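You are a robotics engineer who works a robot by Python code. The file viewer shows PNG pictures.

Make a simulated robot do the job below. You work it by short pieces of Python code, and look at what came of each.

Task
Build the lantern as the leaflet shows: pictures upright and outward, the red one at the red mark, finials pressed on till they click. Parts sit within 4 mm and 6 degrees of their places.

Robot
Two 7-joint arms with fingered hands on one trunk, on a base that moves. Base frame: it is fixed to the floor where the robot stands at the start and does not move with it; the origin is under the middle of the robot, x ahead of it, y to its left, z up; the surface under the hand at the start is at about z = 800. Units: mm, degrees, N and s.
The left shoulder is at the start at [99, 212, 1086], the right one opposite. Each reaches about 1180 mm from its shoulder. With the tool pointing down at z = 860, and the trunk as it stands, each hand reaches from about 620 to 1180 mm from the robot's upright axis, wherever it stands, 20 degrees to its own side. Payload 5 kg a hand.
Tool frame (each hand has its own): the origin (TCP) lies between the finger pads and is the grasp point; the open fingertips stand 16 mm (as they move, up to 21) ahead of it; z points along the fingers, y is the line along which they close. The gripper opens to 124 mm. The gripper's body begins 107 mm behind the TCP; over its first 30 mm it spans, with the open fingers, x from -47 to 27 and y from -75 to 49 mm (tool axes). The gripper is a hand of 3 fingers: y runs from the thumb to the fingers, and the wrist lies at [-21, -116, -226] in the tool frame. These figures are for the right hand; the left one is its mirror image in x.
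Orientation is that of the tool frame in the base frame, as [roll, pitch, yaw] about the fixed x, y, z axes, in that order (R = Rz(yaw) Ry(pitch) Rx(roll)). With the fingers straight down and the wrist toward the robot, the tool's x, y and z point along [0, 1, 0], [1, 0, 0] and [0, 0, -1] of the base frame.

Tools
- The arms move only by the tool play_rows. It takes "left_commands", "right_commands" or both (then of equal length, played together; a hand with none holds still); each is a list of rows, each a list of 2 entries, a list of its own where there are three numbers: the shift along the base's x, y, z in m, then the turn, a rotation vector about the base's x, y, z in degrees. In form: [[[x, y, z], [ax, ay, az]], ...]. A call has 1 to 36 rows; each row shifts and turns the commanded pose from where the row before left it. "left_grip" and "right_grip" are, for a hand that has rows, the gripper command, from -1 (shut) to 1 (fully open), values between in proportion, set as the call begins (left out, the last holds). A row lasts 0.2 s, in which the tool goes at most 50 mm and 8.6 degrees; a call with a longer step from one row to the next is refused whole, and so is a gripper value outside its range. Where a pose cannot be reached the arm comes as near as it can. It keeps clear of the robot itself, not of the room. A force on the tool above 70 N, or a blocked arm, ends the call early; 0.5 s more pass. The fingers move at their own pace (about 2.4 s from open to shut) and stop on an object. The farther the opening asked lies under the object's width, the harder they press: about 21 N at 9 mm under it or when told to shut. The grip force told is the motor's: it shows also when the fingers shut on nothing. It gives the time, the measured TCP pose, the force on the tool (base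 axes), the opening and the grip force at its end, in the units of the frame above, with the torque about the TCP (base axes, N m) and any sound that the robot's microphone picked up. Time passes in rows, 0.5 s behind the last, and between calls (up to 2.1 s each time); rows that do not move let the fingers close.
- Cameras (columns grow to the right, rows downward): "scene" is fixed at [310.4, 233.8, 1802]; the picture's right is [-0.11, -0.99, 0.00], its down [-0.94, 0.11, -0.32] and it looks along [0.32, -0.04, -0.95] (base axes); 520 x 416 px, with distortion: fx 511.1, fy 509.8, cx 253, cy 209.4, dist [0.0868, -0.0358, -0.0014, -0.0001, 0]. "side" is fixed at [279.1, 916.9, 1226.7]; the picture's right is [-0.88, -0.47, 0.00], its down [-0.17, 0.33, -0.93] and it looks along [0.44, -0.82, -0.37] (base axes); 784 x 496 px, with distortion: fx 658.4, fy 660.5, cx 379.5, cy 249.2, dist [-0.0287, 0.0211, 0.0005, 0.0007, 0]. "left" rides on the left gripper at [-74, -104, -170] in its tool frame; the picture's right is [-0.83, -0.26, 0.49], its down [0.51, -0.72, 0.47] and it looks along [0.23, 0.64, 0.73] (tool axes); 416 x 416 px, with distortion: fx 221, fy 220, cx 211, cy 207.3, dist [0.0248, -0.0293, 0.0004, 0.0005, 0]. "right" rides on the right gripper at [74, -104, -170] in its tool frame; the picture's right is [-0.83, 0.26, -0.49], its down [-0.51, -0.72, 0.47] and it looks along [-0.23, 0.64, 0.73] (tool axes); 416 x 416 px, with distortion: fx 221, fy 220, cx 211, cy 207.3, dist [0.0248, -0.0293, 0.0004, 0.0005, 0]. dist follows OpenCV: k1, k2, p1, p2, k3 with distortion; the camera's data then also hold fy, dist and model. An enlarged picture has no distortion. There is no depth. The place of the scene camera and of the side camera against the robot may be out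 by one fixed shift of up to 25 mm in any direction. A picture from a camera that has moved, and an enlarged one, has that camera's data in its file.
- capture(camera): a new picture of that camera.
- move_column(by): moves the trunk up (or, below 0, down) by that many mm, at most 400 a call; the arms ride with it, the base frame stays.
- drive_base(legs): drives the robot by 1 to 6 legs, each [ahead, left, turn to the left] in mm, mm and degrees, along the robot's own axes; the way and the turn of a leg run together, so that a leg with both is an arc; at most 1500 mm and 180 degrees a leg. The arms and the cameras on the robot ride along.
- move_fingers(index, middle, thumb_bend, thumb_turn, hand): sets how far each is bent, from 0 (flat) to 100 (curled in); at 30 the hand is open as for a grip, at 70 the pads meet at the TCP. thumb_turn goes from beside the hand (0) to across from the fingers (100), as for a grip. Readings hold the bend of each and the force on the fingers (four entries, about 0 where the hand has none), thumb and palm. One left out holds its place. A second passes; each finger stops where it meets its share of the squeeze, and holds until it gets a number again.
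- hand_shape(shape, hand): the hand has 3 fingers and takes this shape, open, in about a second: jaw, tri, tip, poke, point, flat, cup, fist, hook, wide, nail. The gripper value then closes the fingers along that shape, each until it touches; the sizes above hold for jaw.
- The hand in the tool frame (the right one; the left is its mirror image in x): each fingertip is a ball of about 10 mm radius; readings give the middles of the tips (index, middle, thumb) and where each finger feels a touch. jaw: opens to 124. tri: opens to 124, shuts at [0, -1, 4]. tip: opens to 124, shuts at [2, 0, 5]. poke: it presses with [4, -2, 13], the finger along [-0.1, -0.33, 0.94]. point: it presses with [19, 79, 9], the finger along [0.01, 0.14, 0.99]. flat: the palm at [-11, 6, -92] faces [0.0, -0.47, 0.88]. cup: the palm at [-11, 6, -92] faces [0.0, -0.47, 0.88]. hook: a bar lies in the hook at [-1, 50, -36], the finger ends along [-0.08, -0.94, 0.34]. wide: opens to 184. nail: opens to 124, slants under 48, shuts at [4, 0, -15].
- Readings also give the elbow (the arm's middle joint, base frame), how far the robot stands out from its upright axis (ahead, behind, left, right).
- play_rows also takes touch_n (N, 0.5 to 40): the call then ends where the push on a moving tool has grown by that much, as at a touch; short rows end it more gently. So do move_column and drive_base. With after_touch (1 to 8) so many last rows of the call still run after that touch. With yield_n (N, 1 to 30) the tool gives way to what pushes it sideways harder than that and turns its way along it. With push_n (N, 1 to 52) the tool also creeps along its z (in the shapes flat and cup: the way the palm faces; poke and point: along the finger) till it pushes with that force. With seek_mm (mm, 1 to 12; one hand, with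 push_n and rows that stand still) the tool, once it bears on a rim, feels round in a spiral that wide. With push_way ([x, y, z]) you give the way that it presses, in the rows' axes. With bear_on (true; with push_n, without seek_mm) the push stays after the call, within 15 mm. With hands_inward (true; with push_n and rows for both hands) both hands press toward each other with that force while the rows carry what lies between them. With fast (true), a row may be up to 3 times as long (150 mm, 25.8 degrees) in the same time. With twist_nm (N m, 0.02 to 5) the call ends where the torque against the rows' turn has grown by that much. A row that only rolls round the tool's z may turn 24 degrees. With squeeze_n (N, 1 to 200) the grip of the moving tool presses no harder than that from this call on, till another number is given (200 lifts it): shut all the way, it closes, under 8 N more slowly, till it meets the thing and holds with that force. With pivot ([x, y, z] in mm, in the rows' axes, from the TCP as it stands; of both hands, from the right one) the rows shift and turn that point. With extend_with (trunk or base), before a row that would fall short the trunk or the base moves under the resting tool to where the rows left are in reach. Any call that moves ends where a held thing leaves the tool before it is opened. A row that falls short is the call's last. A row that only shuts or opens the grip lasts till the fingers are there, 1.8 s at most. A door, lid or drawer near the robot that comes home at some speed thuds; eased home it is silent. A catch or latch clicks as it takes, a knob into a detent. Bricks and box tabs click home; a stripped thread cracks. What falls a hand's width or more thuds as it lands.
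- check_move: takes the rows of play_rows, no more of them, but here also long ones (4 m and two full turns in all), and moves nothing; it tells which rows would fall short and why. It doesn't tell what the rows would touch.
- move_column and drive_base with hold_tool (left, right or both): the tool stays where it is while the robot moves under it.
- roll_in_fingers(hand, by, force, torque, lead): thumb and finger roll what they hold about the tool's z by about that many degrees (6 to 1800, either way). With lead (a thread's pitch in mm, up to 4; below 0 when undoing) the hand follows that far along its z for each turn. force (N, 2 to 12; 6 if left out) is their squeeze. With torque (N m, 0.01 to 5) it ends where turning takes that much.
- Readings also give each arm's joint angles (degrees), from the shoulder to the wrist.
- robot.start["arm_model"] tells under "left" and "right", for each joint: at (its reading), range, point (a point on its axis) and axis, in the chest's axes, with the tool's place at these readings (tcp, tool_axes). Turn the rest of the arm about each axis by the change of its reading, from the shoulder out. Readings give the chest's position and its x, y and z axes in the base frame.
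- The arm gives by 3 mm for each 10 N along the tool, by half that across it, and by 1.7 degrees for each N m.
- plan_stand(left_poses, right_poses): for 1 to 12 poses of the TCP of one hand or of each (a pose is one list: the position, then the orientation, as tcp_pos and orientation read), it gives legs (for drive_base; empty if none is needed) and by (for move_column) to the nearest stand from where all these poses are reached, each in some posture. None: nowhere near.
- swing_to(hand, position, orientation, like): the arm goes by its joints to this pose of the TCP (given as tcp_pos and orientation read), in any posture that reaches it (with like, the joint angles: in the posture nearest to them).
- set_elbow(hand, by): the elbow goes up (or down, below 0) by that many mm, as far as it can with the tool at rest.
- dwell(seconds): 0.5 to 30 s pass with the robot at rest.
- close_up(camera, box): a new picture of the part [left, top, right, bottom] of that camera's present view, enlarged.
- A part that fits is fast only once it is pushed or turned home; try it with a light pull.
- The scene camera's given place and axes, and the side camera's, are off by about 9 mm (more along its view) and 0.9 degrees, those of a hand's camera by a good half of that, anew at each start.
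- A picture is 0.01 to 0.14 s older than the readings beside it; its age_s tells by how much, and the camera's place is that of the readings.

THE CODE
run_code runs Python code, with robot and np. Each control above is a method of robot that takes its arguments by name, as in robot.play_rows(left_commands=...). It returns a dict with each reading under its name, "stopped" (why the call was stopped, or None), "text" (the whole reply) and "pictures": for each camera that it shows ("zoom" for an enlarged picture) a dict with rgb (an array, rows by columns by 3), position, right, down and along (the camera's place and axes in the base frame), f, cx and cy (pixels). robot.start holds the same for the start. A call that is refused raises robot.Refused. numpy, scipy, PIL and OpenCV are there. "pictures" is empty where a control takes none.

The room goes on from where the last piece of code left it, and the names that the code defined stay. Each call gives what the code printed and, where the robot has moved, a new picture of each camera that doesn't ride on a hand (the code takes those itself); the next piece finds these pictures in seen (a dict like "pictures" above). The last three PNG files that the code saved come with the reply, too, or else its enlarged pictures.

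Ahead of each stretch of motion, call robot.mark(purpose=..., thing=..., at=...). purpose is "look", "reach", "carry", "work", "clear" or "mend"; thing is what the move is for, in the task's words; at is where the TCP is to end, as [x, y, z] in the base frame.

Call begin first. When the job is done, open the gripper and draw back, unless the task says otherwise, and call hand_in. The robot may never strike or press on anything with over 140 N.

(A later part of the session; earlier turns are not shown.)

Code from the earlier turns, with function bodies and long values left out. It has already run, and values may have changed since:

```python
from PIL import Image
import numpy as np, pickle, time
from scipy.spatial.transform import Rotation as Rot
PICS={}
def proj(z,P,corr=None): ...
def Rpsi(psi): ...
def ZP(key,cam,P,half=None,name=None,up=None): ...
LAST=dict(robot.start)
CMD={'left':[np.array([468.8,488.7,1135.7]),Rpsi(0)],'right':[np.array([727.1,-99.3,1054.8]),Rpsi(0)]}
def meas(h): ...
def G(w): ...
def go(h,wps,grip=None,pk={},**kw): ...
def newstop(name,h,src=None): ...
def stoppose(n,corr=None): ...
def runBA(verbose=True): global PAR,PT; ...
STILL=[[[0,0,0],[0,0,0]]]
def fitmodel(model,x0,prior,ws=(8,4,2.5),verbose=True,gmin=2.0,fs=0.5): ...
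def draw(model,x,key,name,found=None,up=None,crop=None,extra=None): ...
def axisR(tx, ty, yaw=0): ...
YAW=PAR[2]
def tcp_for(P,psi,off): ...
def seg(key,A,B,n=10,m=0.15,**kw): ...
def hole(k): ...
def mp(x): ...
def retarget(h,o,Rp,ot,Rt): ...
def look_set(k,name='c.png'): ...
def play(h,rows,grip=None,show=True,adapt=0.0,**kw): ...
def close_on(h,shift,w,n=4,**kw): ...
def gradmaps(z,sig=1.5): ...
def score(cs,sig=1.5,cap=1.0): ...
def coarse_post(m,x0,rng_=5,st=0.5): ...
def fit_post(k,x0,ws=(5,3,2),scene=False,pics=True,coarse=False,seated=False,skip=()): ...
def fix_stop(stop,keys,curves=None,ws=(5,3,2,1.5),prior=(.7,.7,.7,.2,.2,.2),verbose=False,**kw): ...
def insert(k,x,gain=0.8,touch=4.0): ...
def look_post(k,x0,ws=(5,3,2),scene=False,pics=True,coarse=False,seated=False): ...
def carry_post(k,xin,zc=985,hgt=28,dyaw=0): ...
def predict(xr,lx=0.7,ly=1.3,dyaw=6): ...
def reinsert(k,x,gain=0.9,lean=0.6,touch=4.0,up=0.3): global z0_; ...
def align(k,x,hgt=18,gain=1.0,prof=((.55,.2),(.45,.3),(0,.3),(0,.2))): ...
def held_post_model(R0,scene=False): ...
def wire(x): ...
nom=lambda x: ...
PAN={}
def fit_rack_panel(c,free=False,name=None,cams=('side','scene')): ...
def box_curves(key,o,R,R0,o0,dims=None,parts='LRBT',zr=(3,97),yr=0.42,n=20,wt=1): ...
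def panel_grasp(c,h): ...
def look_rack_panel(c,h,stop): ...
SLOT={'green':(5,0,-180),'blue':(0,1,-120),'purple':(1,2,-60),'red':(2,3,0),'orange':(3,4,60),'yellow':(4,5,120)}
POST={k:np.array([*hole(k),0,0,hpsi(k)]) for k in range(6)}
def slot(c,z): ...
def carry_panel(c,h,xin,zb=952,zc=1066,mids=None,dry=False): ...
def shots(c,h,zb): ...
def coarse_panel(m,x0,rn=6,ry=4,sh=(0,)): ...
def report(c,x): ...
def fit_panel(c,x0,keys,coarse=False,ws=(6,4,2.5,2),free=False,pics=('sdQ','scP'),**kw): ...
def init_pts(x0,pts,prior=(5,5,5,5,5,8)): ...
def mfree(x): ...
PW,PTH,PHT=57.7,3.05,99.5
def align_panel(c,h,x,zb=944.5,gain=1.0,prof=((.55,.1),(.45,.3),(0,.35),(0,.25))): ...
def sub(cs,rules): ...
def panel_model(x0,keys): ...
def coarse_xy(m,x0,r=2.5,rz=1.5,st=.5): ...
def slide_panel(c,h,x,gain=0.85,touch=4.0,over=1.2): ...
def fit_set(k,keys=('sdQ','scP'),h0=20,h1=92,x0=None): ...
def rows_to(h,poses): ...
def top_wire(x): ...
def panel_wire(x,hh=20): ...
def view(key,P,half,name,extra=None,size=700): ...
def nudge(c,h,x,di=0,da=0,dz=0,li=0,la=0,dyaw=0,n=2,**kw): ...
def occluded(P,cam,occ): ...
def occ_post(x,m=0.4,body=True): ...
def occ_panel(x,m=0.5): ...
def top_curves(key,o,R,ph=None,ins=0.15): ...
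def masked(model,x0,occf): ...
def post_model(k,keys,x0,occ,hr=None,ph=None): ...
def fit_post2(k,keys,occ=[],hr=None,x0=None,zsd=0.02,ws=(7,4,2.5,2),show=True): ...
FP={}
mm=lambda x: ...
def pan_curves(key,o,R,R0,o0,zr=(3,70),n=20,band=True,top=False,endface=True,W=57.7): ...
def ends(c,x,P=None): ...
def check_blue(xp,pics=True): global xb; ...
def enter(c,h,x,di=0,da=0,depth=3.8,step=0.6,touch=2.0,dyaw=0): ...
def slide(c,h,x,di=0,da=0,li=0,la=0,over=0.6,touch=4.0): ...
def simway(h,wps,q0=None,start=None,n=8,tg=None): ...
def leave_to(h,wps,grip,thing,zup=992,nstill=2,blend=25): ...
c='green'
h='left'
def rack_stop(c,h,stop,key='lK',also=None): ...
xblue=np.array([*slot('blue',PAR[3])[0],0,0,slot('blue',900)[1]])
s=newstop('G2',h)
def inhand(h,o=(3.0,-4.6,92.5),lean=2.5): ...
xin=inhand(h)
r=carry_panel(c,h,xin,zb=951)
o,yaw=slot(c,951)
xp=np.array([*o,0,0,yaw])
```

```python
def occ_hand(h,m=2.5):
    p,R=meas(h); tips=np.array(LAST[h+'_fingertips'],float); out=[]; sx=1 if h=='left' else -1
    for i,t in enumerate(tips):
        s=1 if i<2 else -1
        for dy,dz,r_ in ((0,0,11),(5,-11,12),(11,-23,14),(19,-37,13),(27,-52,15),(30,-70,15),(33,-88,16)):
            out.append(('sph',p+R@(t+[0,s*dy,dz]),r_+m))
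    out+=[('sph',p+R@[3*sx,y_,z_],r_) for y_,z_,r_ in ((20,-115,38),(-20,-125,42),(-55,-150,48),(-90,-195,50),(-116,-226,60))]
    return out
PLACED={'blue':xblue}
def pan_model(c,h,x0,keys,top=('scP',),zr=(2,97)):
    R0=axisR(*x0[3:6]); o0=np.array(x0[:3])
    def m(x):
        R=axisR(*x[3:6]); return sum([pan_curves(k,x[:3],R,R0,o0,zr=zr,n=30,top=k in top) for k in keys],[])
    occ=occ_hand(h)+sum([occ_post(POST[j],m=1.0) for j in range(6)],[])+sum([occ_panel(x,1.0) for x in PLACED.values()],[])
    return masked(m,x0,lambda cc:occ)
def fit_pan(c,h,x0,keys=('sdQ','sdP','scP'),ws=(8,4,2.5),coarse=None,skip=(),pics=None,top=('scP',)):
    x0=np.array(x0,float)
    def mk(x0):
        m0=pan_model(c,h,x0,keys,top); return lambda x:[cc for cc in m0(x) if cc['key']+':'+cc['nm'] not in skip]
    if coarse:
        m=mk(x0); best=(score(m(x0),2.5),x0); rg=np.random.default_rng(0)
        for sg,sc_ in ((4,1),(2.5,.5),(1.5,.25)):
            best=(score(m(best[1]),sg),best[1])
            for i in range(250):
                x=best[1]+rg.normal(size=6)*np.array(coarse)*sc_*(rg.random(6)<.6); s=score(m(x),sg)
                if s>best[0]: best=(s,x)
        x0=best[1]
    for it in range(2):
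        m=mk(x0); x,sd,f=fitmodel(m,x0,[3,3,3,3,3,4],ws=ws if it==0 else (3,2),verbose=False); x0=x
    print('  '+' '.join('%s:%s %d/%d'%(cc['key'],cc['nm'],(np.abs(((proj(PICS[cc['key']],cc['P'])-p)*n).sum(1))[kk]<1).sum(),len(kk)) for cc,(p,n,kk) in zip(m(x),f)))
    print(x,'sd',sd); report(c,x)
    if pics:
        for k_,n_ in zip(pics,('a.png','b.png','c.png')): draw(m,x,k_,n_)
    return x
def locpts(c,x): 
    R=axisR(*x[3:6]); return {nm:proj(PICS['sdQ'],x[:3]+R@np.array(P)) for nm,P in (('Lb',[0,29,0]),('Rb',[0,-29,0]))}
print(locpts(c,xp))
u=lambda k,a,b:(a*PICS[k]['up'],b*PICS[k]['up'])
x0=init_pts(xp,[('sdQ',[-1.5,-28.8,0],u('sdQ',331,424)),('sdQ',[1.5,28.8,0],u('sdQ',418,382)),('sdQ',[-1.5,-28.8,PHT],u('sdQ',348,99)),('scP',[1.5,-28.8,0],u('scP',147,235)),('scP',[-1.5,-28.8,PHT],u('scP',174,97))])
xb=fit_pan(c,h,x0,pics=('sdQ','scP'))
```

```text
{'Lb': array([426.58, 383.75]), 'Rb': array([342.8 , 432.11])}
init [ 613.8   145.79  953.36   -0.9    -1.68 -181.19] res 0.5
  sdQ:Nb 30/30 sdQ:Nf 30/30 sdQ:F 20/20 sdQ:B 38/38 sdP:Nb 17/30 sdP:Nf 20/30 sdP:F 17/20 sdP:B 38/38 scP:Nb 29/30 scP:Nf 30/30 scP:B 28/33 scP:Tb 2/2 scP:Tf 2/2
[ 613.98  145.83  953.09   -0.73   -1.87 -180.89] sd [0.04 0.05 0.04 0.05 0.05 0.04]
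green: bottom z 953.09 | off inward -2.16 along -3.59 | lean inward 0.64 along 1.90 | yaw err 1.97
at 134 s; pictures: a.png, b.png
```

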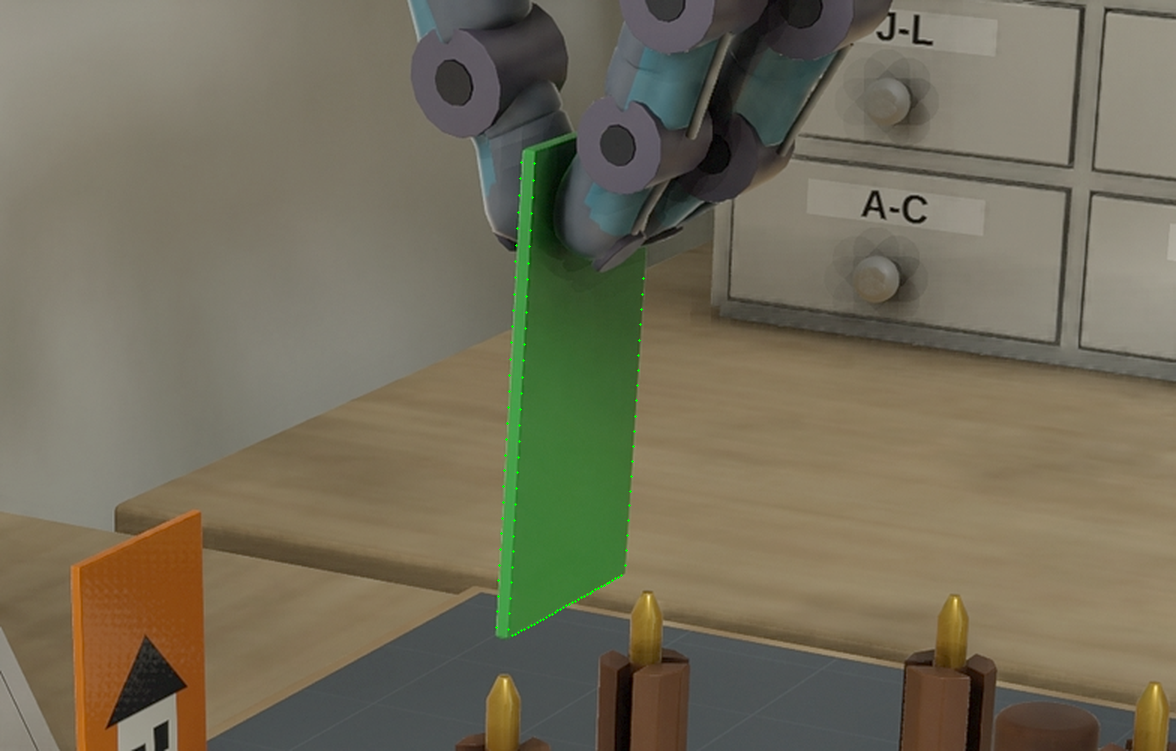

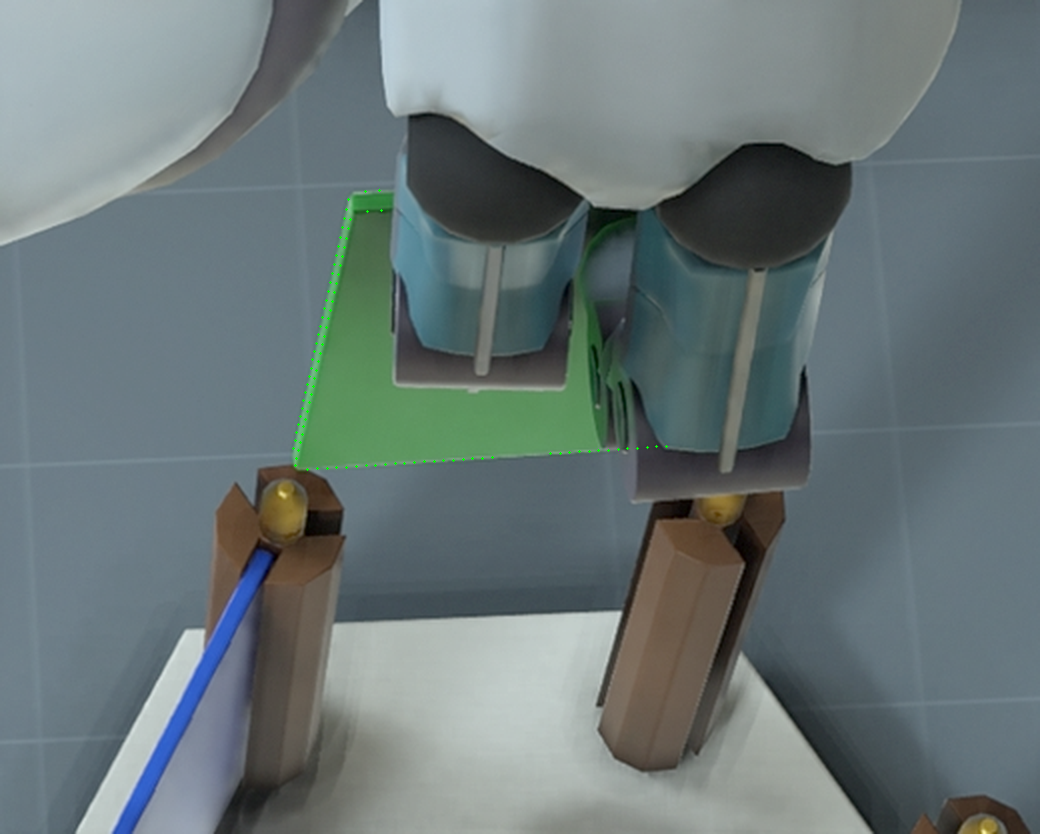

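```python
def measure(c,h,xp,posts=True,pk=('sdS','scS'),hr=None,skip=(),keys=('sdQ','sdP','scP'),ws=(8,4,2.5),coarse=None,views=None,top=('scP',)):
    import os
    shots(c,h,xp[2]); a,b,_=SLOT[c]; o,yaw=slot(c,885)
    x=fit_pan(c,h,xp,keys=keys,ws=ws,skip=skip,coarse=coarse,top=top)
    if posts:
        ZP('sdS','side',o+[0,0,5],half=75); ZP('scS','scene',o,half=43)
        occ=occ_panel(x)+occ_hand(h)+sum([occ_panel(v,.5) for v in PLACED.values()],[])
        for k in (a,b): FP[k],m=fit_post2(k,pk,occ,x0=FP[k],hr=(hr or {}).get(k))
    e=ends(c,x); ex=top_wire(FP[a])+top_wire(FP[b])+panel_wire(x); rows=[]
    for key in (views or ('scP','sdP')):
        ims=[]
        for k in (a,b):
            P=hole(k)+(o-hole(k))*[.15,.15,0]+[0,0,103]; view(key,P,15,'t.png',ex,380); ims.append(np.asarray(Image.open('t.png')))
        rows.append(np.hstack(ims))
    os.remove('t.png'); Image.fromarray(np.vstack(rows)).save('d.png')
    return x,e
def approach(c,h,x,zb=933.8,gain=0.9,prof=((.6,.08),(.4,.2),(0,.32),(0,.28),(0,.12))):
    p,R=CMD[h]; o,yaw=slot(c,zb); of=np.r_[x[:2]+(o[:2]-x[:2])*gain,zb]
    pt,Rt=retarget(h,x[:3],axisR(*x[3:6]),of,axisR((1-gain)*x[3],(1-gain)*x[4],yaw+(1-gain)*(x[5]-yaw)))
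    w=Rot.from_matrix(Rt@R.T).as_rotvec(degrees=True); d=pt-p
    rows=[[(d*[f,f,g]/1000).tolist(),(w*f).tolist()] for f,g in prof]
    ck=robot.check_move(**{h+'_commands':rows+[[[0,0,-(zb-PAR[3]+1)/1000],[0,0,0]]]})
    if not ck['text'].startswith('every row is in reach'): raise RuntimeError(ck['text'])
    r=play(h,rows); print(r[h+'_finger forces']); return np.array([*o,0,0,yaw])
xp=approach(c,h,xb)
xb,e=measure(c,h,xp,ws=(10,5,2.5))
```

```text
t=135.3 stopped=None
 left pos [611.7, 146.2, 1024.2] ori [177.2, -1.5, -94.7] F [-0.7, 0.4, 0.1] T [0.01, 0.02, -0.01] w 0.4 gf 20.5 q [117.5, 22.8, -105.3, 63.0, 124.1, -112.3, -143.8]
  meas-cmd [ 1.46  1.24 -0.13] [ 0.19 -0.3  -0.06]
[10.8, 7.3, 0.1, 0.0, 18.2, 0.0]
  sdQ:Nb 27/27 sdQ:Nf 27/27 sdQ:F 21/21 sdQ:B 38/38 sdP:Nb 16/27 sdP:Nf 18/27 sdP:F 16/21 sdP:B 38/38 scP:Nb 14/27 scP:Nf 27/27 scP:B 32/38
[ 610.81  143.64  933.88    0.08   -0.56 -182.57] sd [0.04 0.07 0.04 0.05 0.06 0.04]
green: bottom z 933.88 | off inward 0.89 along -1.24 | lean inward -0.11 along 0.56 | yaw err 0.30
post 5 foot [ 0.15 -0.16 -0.17] top [ 0.3  -0.33 -0.17] yaw err 0.3 sd lean [0.14 0.08]
post 0 foot [-0.27  0.41 -0.01] top [-0.16  0.56 -0.01] yaw err -1.5 sd lean [0.05 0.05]
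   post 5 (L): panel end inward 1.06 | gap to pin 2.55 | over top 3.04
   post 0 (R): panel end inward 1.01 | gap to pin -0.05 | over top 3.38
at 135 s; pictures: scene, side, d.png
```

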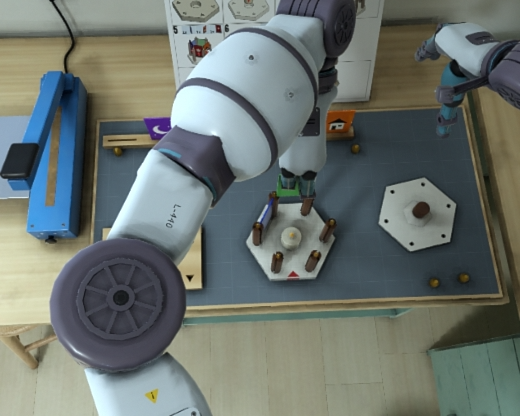

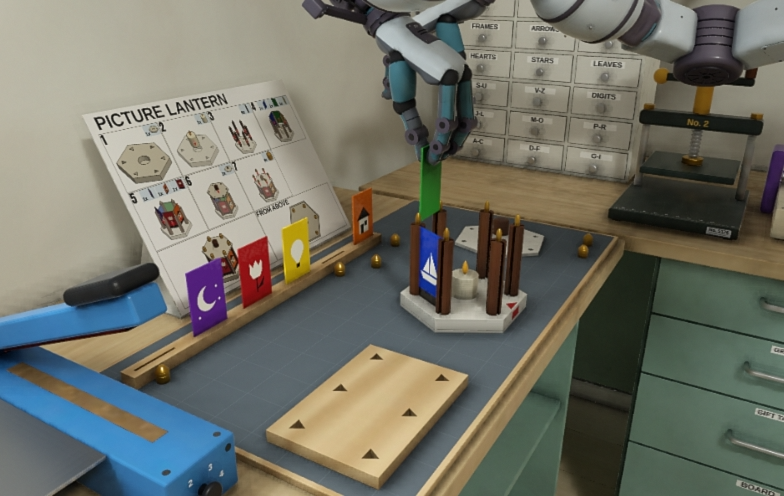

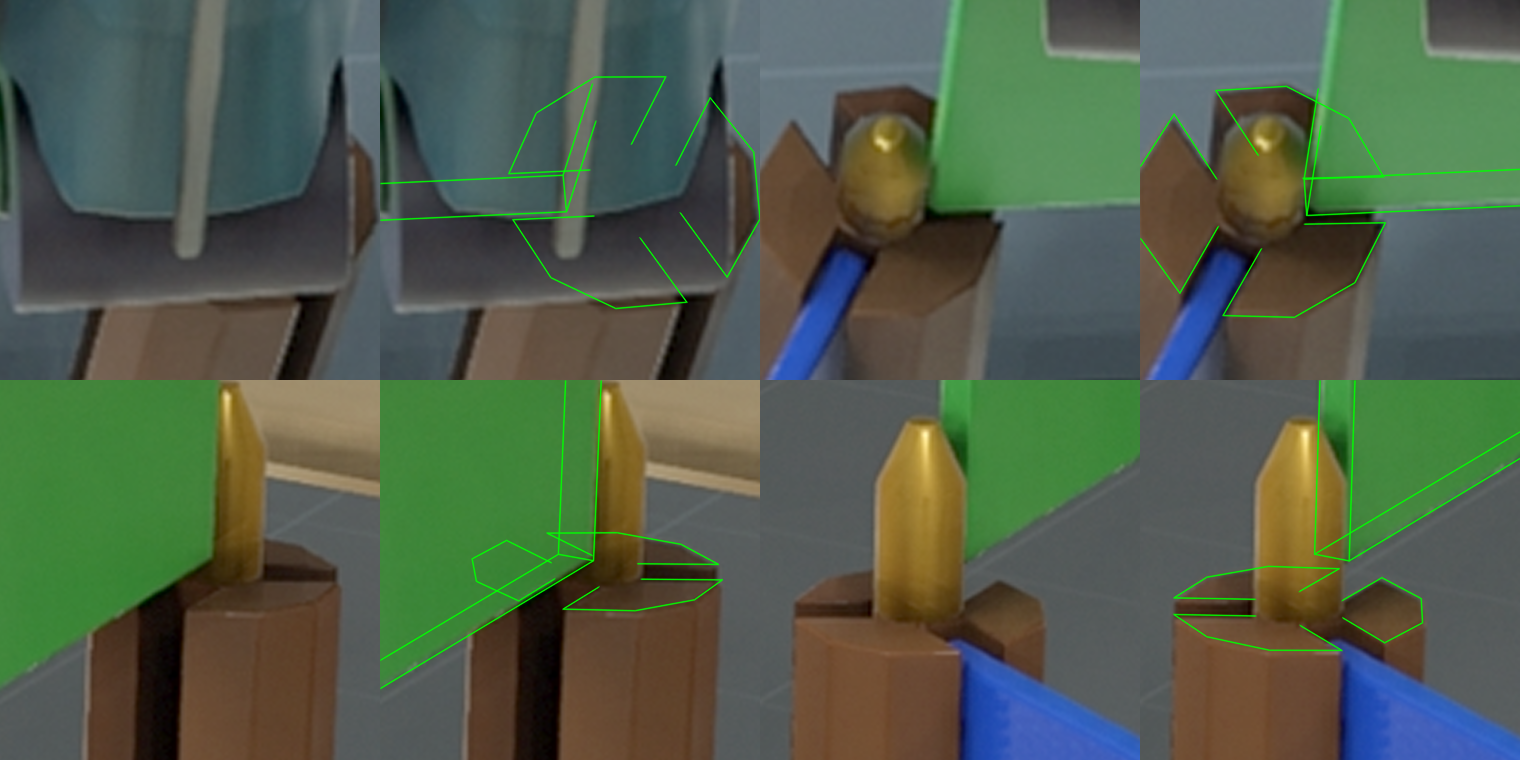

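```python
FP[5]=POST[5].copy()
xp=nudge(c,h,xb,di=-0.8,da=0.85,dz=-1.5,n=2)
xb,e=measure(c,h,xp,posts=False)
```

```text
t=136.0 stopped=None
 left pos [611.2, 144.9, 1021.6] ori [177.2, -1.5, -94.7] F [0.8, -0.4, -0.1] T [0.0, -0.02, -0.02] w 0.4 gf 20.7 q [117.4, 22.7, -105.3, 62.8, 124.0, -112.2, -143.8]
  meas-cmd [ 0.2   0.83 -1.23] [ 0.19 -0.3  -0.06]
[10.9, 7.3, 0.0, 0.0, 18.2, 0.0]
  sdQ:Nb 26/26 sdQ:Nf 26/26 sdQ:F 18/20 sdQ:B 37/37 sdP:Nb 17/26 sdP:Nf 17/26 sdP:F 17/20 sdP:B 37/37 scP:Nb 13/26 scP:Nf 29/29 scP:B 26/30
[ 611.61  142.94  932.42    0.15   -0.61 -182.55] sd [0.05 0.07 0.05 0.06 0.07 0.05]
green: bottom z 932.42 | off inward 0.06 along -0.58 | lean inward -0.18 along 0.61 | yaw err 0.31
   post 5 (L): panel end inward -0.08 | gap to pin 1.55 | over top 1.39
   post 0 (R): panel end inward 0.17 | gap to pin 0.61 | over top 1.94
at 136 s; pictures: scene, side, d.png
```

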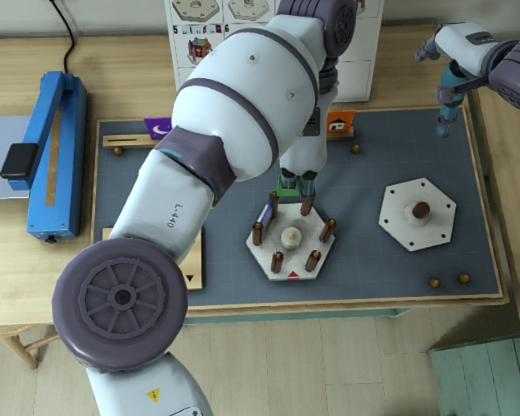

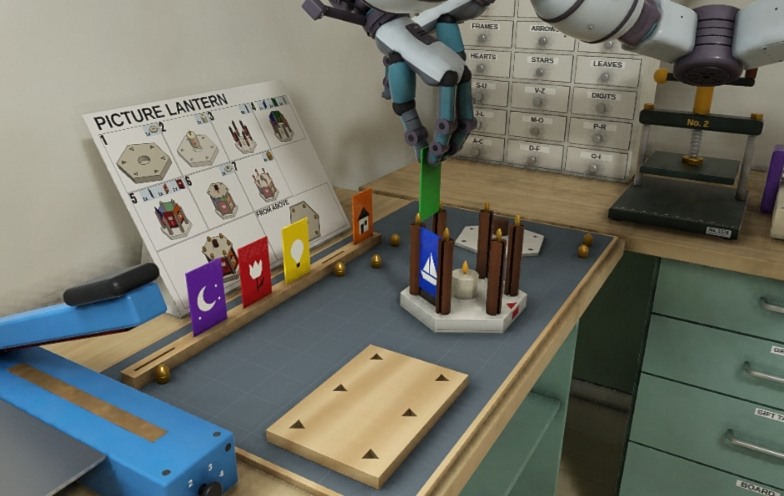

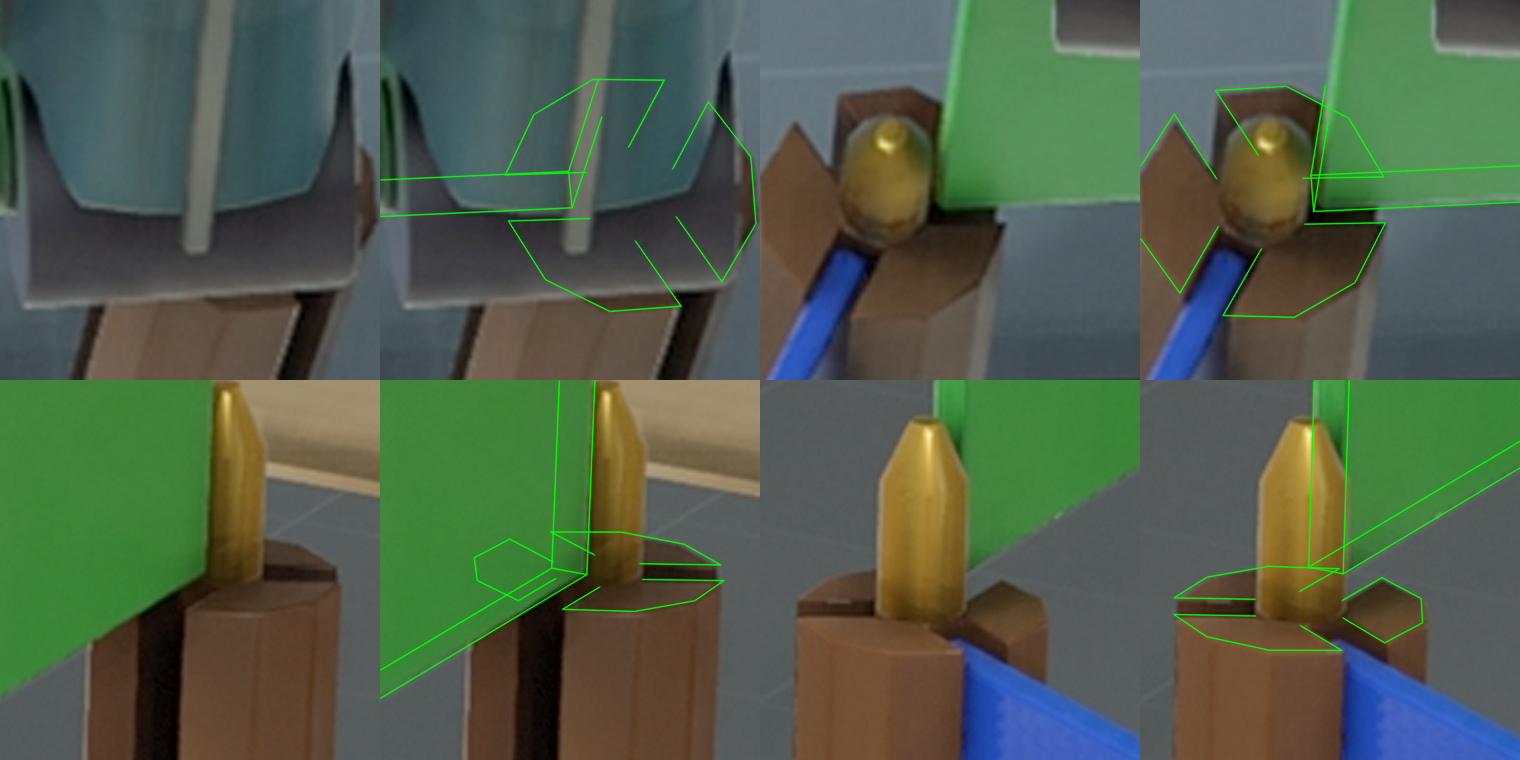

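```python
xp=enter(c,h,xb,di=0.0,da=0.15,depth=4.2)
F=LAST[h+'_wrist_force']; print(F,LAST['stopped'])
xb,e=measure(c,h,xp,posts=False)
if LAST['stopped'] is None and e[:,2].max()<-1.2 and abs(F[2])<1.5:
    o,yaw=slot(c,PAR[3]); Rs=axisR(0,0,yaw); ee=(o-xb[:3])@Rs; l=np.array([xb[3],xb[4],0])@Rs
    r=slide(c,h,xb,di=ee[0]*.8,da=ee[1]*.8,li=-l[0]*.7,la=-l[1]*.7)
```

```text
t=138.2 stopped=None
 left pos [612.1, 144.4, 1017.3] ori [177.2, -1.5, -94.7] F [-0.4, 0.2, -1.0] T [0.01, -0.02, 0.01] w 0.4 gf 20.9 q [117.0, 22.5, -105.3, 62.4, 123.7, -112.1, -144.0]
  meas-cmd [ 1.11  0.48 -1.33] [ 0.19 -0.3  -0.06]
[10.9, 7.2, 0.1, 0.1, 18.3, 0.1] 
[-0.4, 0.2, -1.0] None
  sdQ:Nb 25/25 sdQ:Nf 25/25 sdQ:F 17/18 sdQ:B 26/26 sdP:Nb 12/25 sdP:Nf 16/25 sdP:F 15/18 sdP:B 26/26 scP:Nb 14/26 scP:Nf 29/29 scP:B 23/27
[ 612.25  142.25  928.22    0.09   -0.62 -182.62] sd [0.05 0.08 0.05 0.06 0.08 0.05]
green: bottom z 928.22 | off inward -0.62 along 0.08 | lean inward -0.12 along 0.61 | yaw err 0.24
   post 5 (L): panel end inward -0.73 | gap to pin 0.90 | over top -2.81
   post 0 (R): panel end inward -0.53 | gap to pin 1.26 | over top -2.26
t=143.6 stopped=None
 left pos [611.7, 144.5, 918.6] ori [177.2, -2.0, -94.6] F [-0.3, 0.0, 3.2] T [0.01, -0.04, 0.0] w 0.4 gf 21.2 q [111.2, 21.2, -107.7, 59.7, 120.9, -106.4, -147.8]
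  meas-cmd [ 1.28 -0.14 -0.42] [ 0.12 -0.19  0.04]
[11.4, 7.8, 0.0, 0.0, 19.2, 0.0] foot over base by cmd -0.6 by reading 0.3
at 144 s; pictures: scene, side, d.png, a.png, b.png
```

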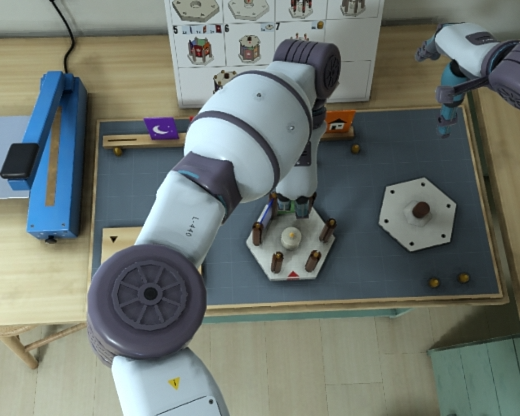

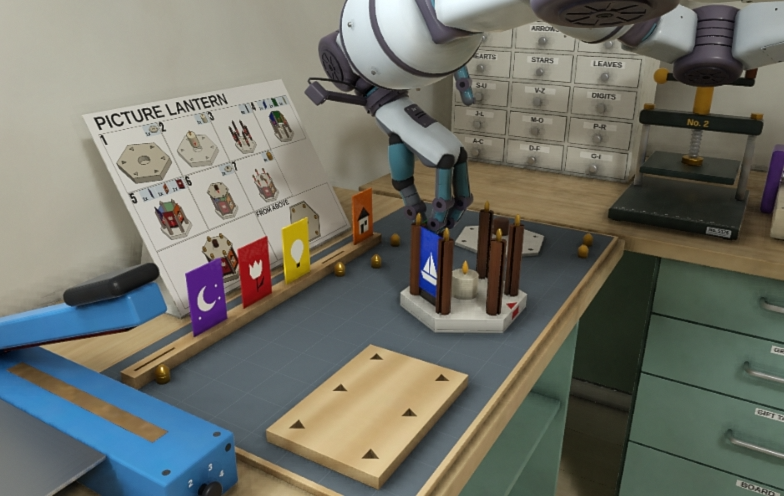

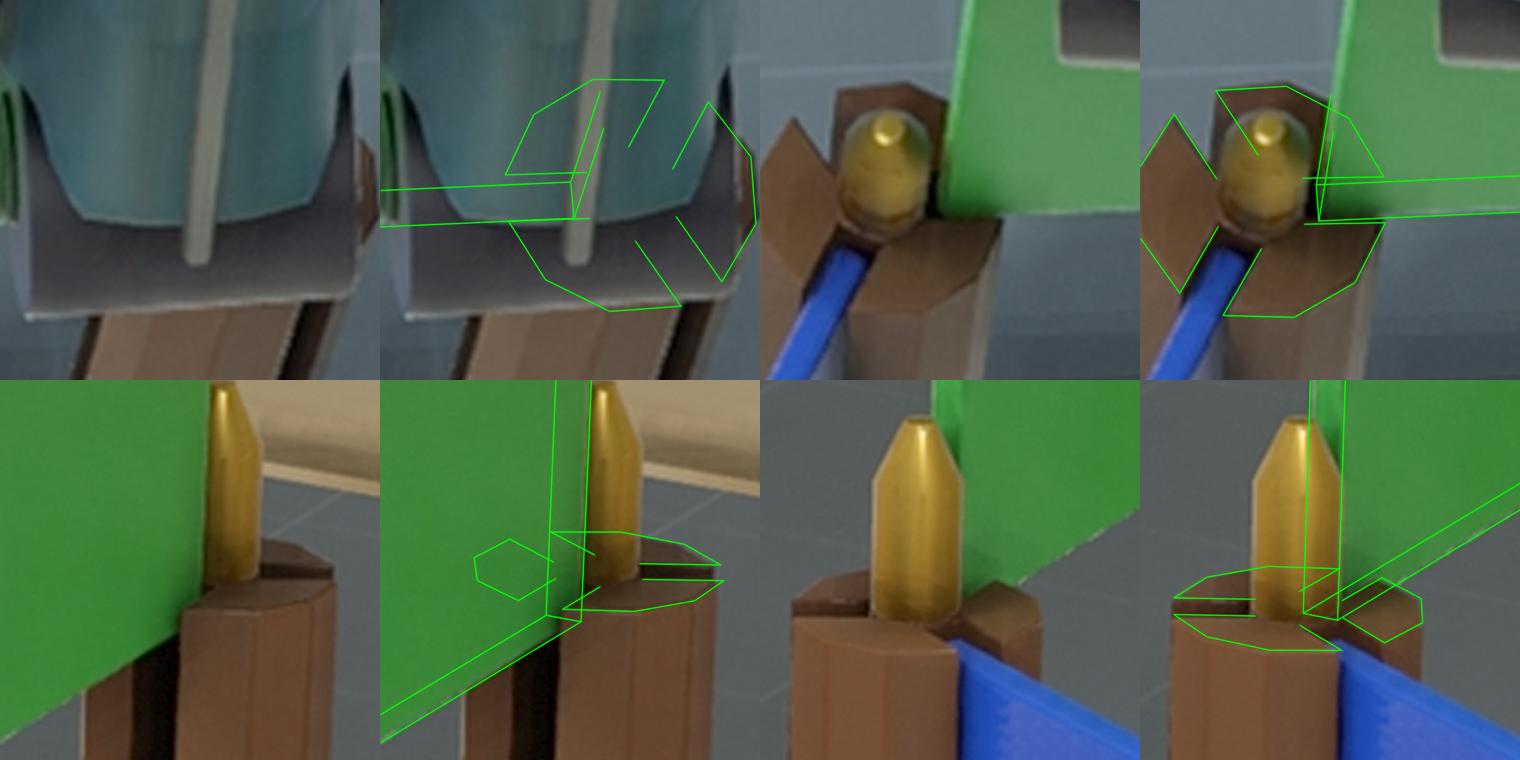

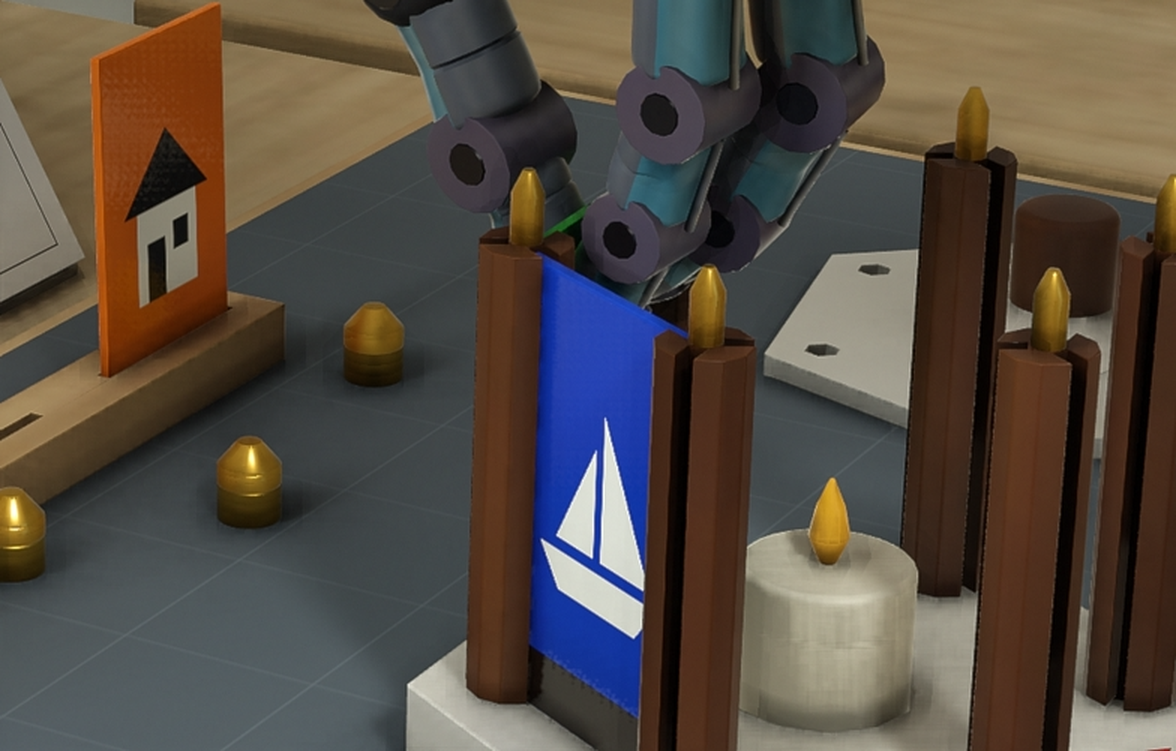

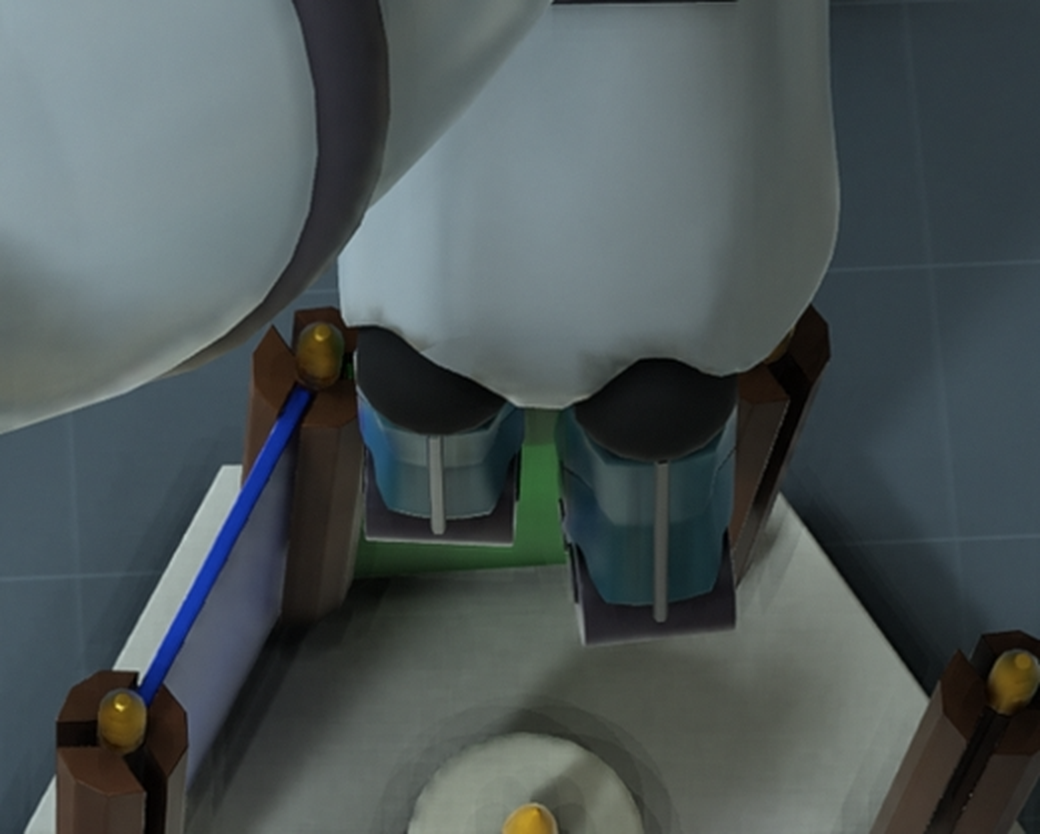

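```python
o,yaw=slot('green',PAR[3]); PLACED['green']=np.array([*o,0,0,yaw])
p,R=CMD['left']; oy,yy=slot('yellow',932)
W=np.array([735,420,1075.])
rowsL=simway('left',[(np.r_[p[:2],1000],R),((p+W)/2*[1,1,0]+[0,0,1050],-115),(W,-45)],tg=oy); print(robot.check_move(left_commands=rowsL)['text'][:200])
g=panel_grasp('yellow','right'); pt=tcp_for(oy+[0,0,91],yy,[-3.65,0,4]); print(g,yy)
rowsR=simway('right',[(g+[0,0,62],YAW),(g,YAW),(g+[-30,-10,125],YAW+10),((g+pt)/2*[1,1,0]+[0,0,1060],YAW+65),(pt+[0,0,40],yy),(pt,yy),(pt-[0,0,103],yy)],tg=oy)
def hand_pts(h,p,R):
    s=1 if h=='left' else -1
    return [(p+R@np.array([s*a,b,c_]),r_) for a,b,c_,r_ in ((3,0,-10,40),(3,0,-60,55),(3,10,-115,50),(5,-55,-150,50),(10,-90,-195,50),(21,-116,-226,65),(-74,-104,-170,30))]
def hdist(pl,Rl,pr,Rr): return min(np.linalg.norm(a-b)-ra-rb for a,ra in hand_pts('left',pl,Rl) for b,rb in hand_pts('right',pr,Rr))
print([round(hdist(W,Rpsi(-45),g+[0,0,z_],Rpsi(YAW))) for z_ in (0,60,125)])
```

```text
[ 610.  145. 1000.] True 10 [ 123.   20. -120.   63.  134. -105. -150.] sealer 323 lantern 147 ([205, 31], array([ 376.,  346., 1348.]))
[ 673.  282. 1050.] True 20 [ 124.   37. -115.   59.  144.  -86. -102.] sealer 249 lantern 224 ([174, 194], array([ 315.,  477., 1347.]))
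[ 735.  420. 1075.] True 20 [ 134.   50. -126.   67.  137.  -49.  -47.] sealer 219 lantern 339 ([157, 291], array([ 235.,  561., 1382.]))
every row is in reach
left fingertips at the last pose, as now bent (base frame): [[735.0, 409.0, 1070.0], [752.0, 427.0, 1070.0], [729.0, 428.0, 1071.0]]
[794.3  206.33 903.63] 116.87111902615537
[794. 206. 966.] True 10 [ 94.  -6. -64.  50.  27. -76.  55.] sealer 368 lantern 123 ([155, -1], array([ 371., -126., 1147.]))
[794. 206. 904.] True 10 [ 91.  -7. -65.  47.  26. -71.  55.] sealer 347 lantern 75 ([108, -20], array([ 361., -119., 1122.]))
[ 764.  196. 1029.] True 20 [101.   2. -72.  63.  42. -76.  52.] sealer 356 lantern 89 ([223, 43], array([ 390., -191., 1194.]))
[ 686.  149. 1060.] True 20 [ 98.  14. -66.  76.  75. -68.  -7.] sealer 445 lantern 199 ([283, 149], array([ 380., -298., 1181.]))
[ 577.   93. 1067.] True 20 [ 96.  17. -62.  78. 101. -89. -58.] sealer 559 lantern 261 ([301, 174], array([ 371., -324., 1168.]))
[ 577.   93. 1027.] True 20 [ 94.  18. -63.  78. 100. -87. -60.] sealer 569 lantern 249 ([275, 161], array([ 365., -325., 1148.]))
[577.  93. 924.] True 20 [ 88.  17. -66.  76.  96. -83. -65.] sealer 538 lantern 169 ([197, 128], array([ 348., -324., 1101.]))
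[71, 58, 59]
at 144 s; pictures: scene, side
```

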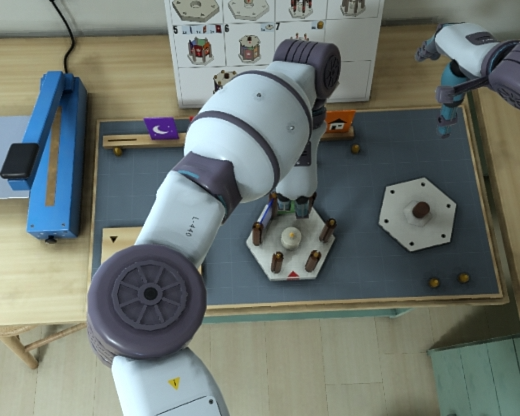

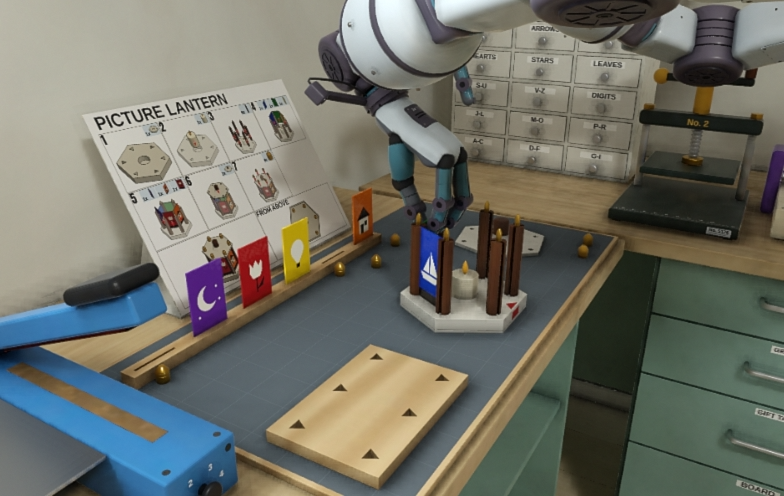

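```python
h='left'; p,R=CMD[h]; W=np.array([735,435,1070.])
robot.mark(purpose='clear',thing='green picture panel',at=W.tolist())
r=play(h,STILL,grip=G(28)); print(r['left_finger forces'])
r=go(h,[(np.r_[p[:2],995],R),((p+W)/2*[1,1,0]+[0,0,1045],-115),(W,-45)],pk=dict(blend=25))
h='right'; c='yellow'; g=panel_grasp(c,h)
robot.mark(purpose='reach',thing='yellow picture panel',at=g.tolist())
r=go(h,[(g+[-6,-25,85],YAW),(g+[0,0,45],YAW),(g,YAW)],grip=G(28),pk=dict(blend=25))
s=newstop('Y1',h); ZP('rK',h,[793.6,202.7,885],half=70,name='a.png'); PICS['rK']['stop']=s
ZP('sdK','side',[793.6,202.7,895],half=65,name='b.png'); ZP('scK','scene',[793.6,202.7,895],name='c.png'); print(r['right_fingertips'],r['right_finger forces'],r['right_elbow'])
```

```text
t=145.2 stopped=None
 left pos [610.8, 145.6, 917.9] ori [177.1, -2.1, -94.6] F [-0.1, 0.6, -0.3] T [0.05, 0.04, -0.02] w 30.2 gf 0.0 q [111.2, 21.2, -107.7, 59.7, 120.9, -106.4, -147.8]
  meas-cmd [ 0.38  0.96 -1.12] [ 0.03 -0.09  0.04]
[0.0, 0.0, 0.0, 0.1, 0.1, 0.1]
t=150.3 stopped=None
 left pos [735.1, 435.9, 1070.3] ori [-179.9, 0.2, 45.2] F [0.9, -0.5, -1.1] T [0.04, -0.01, -0.02] w 30.3 gf 0.1 q [127.4, 52.6, -114.3, 65.0, 129.1, -53.7, -45.4]
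  meas-cmd [0.1 0.9 0.3] [-0.07  0.21  0.2 ]
t=153.2 stopped=None
 right pos [794.9, 205.1, 904.6] ori [-179.9, -0.1, 87.1] F [0.6, 0.1, 0.2] T [0.02, -0.01, -0.03] w 29.6 gf 0.2 q [98.9, -4.9, -84.1, 47.1, 42.5, -66.1, 63.1]
  meas-cmd [ 0.6  -1.23  0.97] [0.11 0.09 0.11]
[[8.1, 24.0, 5.3], [-16.5, 24.7, 4.4], [-0.2, -24.7, 3.1]] [0.1, 0.0, 0.1, 0.0, 0.1, 0.1] [378.9, -133.5, 1172.1]
at 153 s; pictures: scene, side, a.png, b.png, c.png
```

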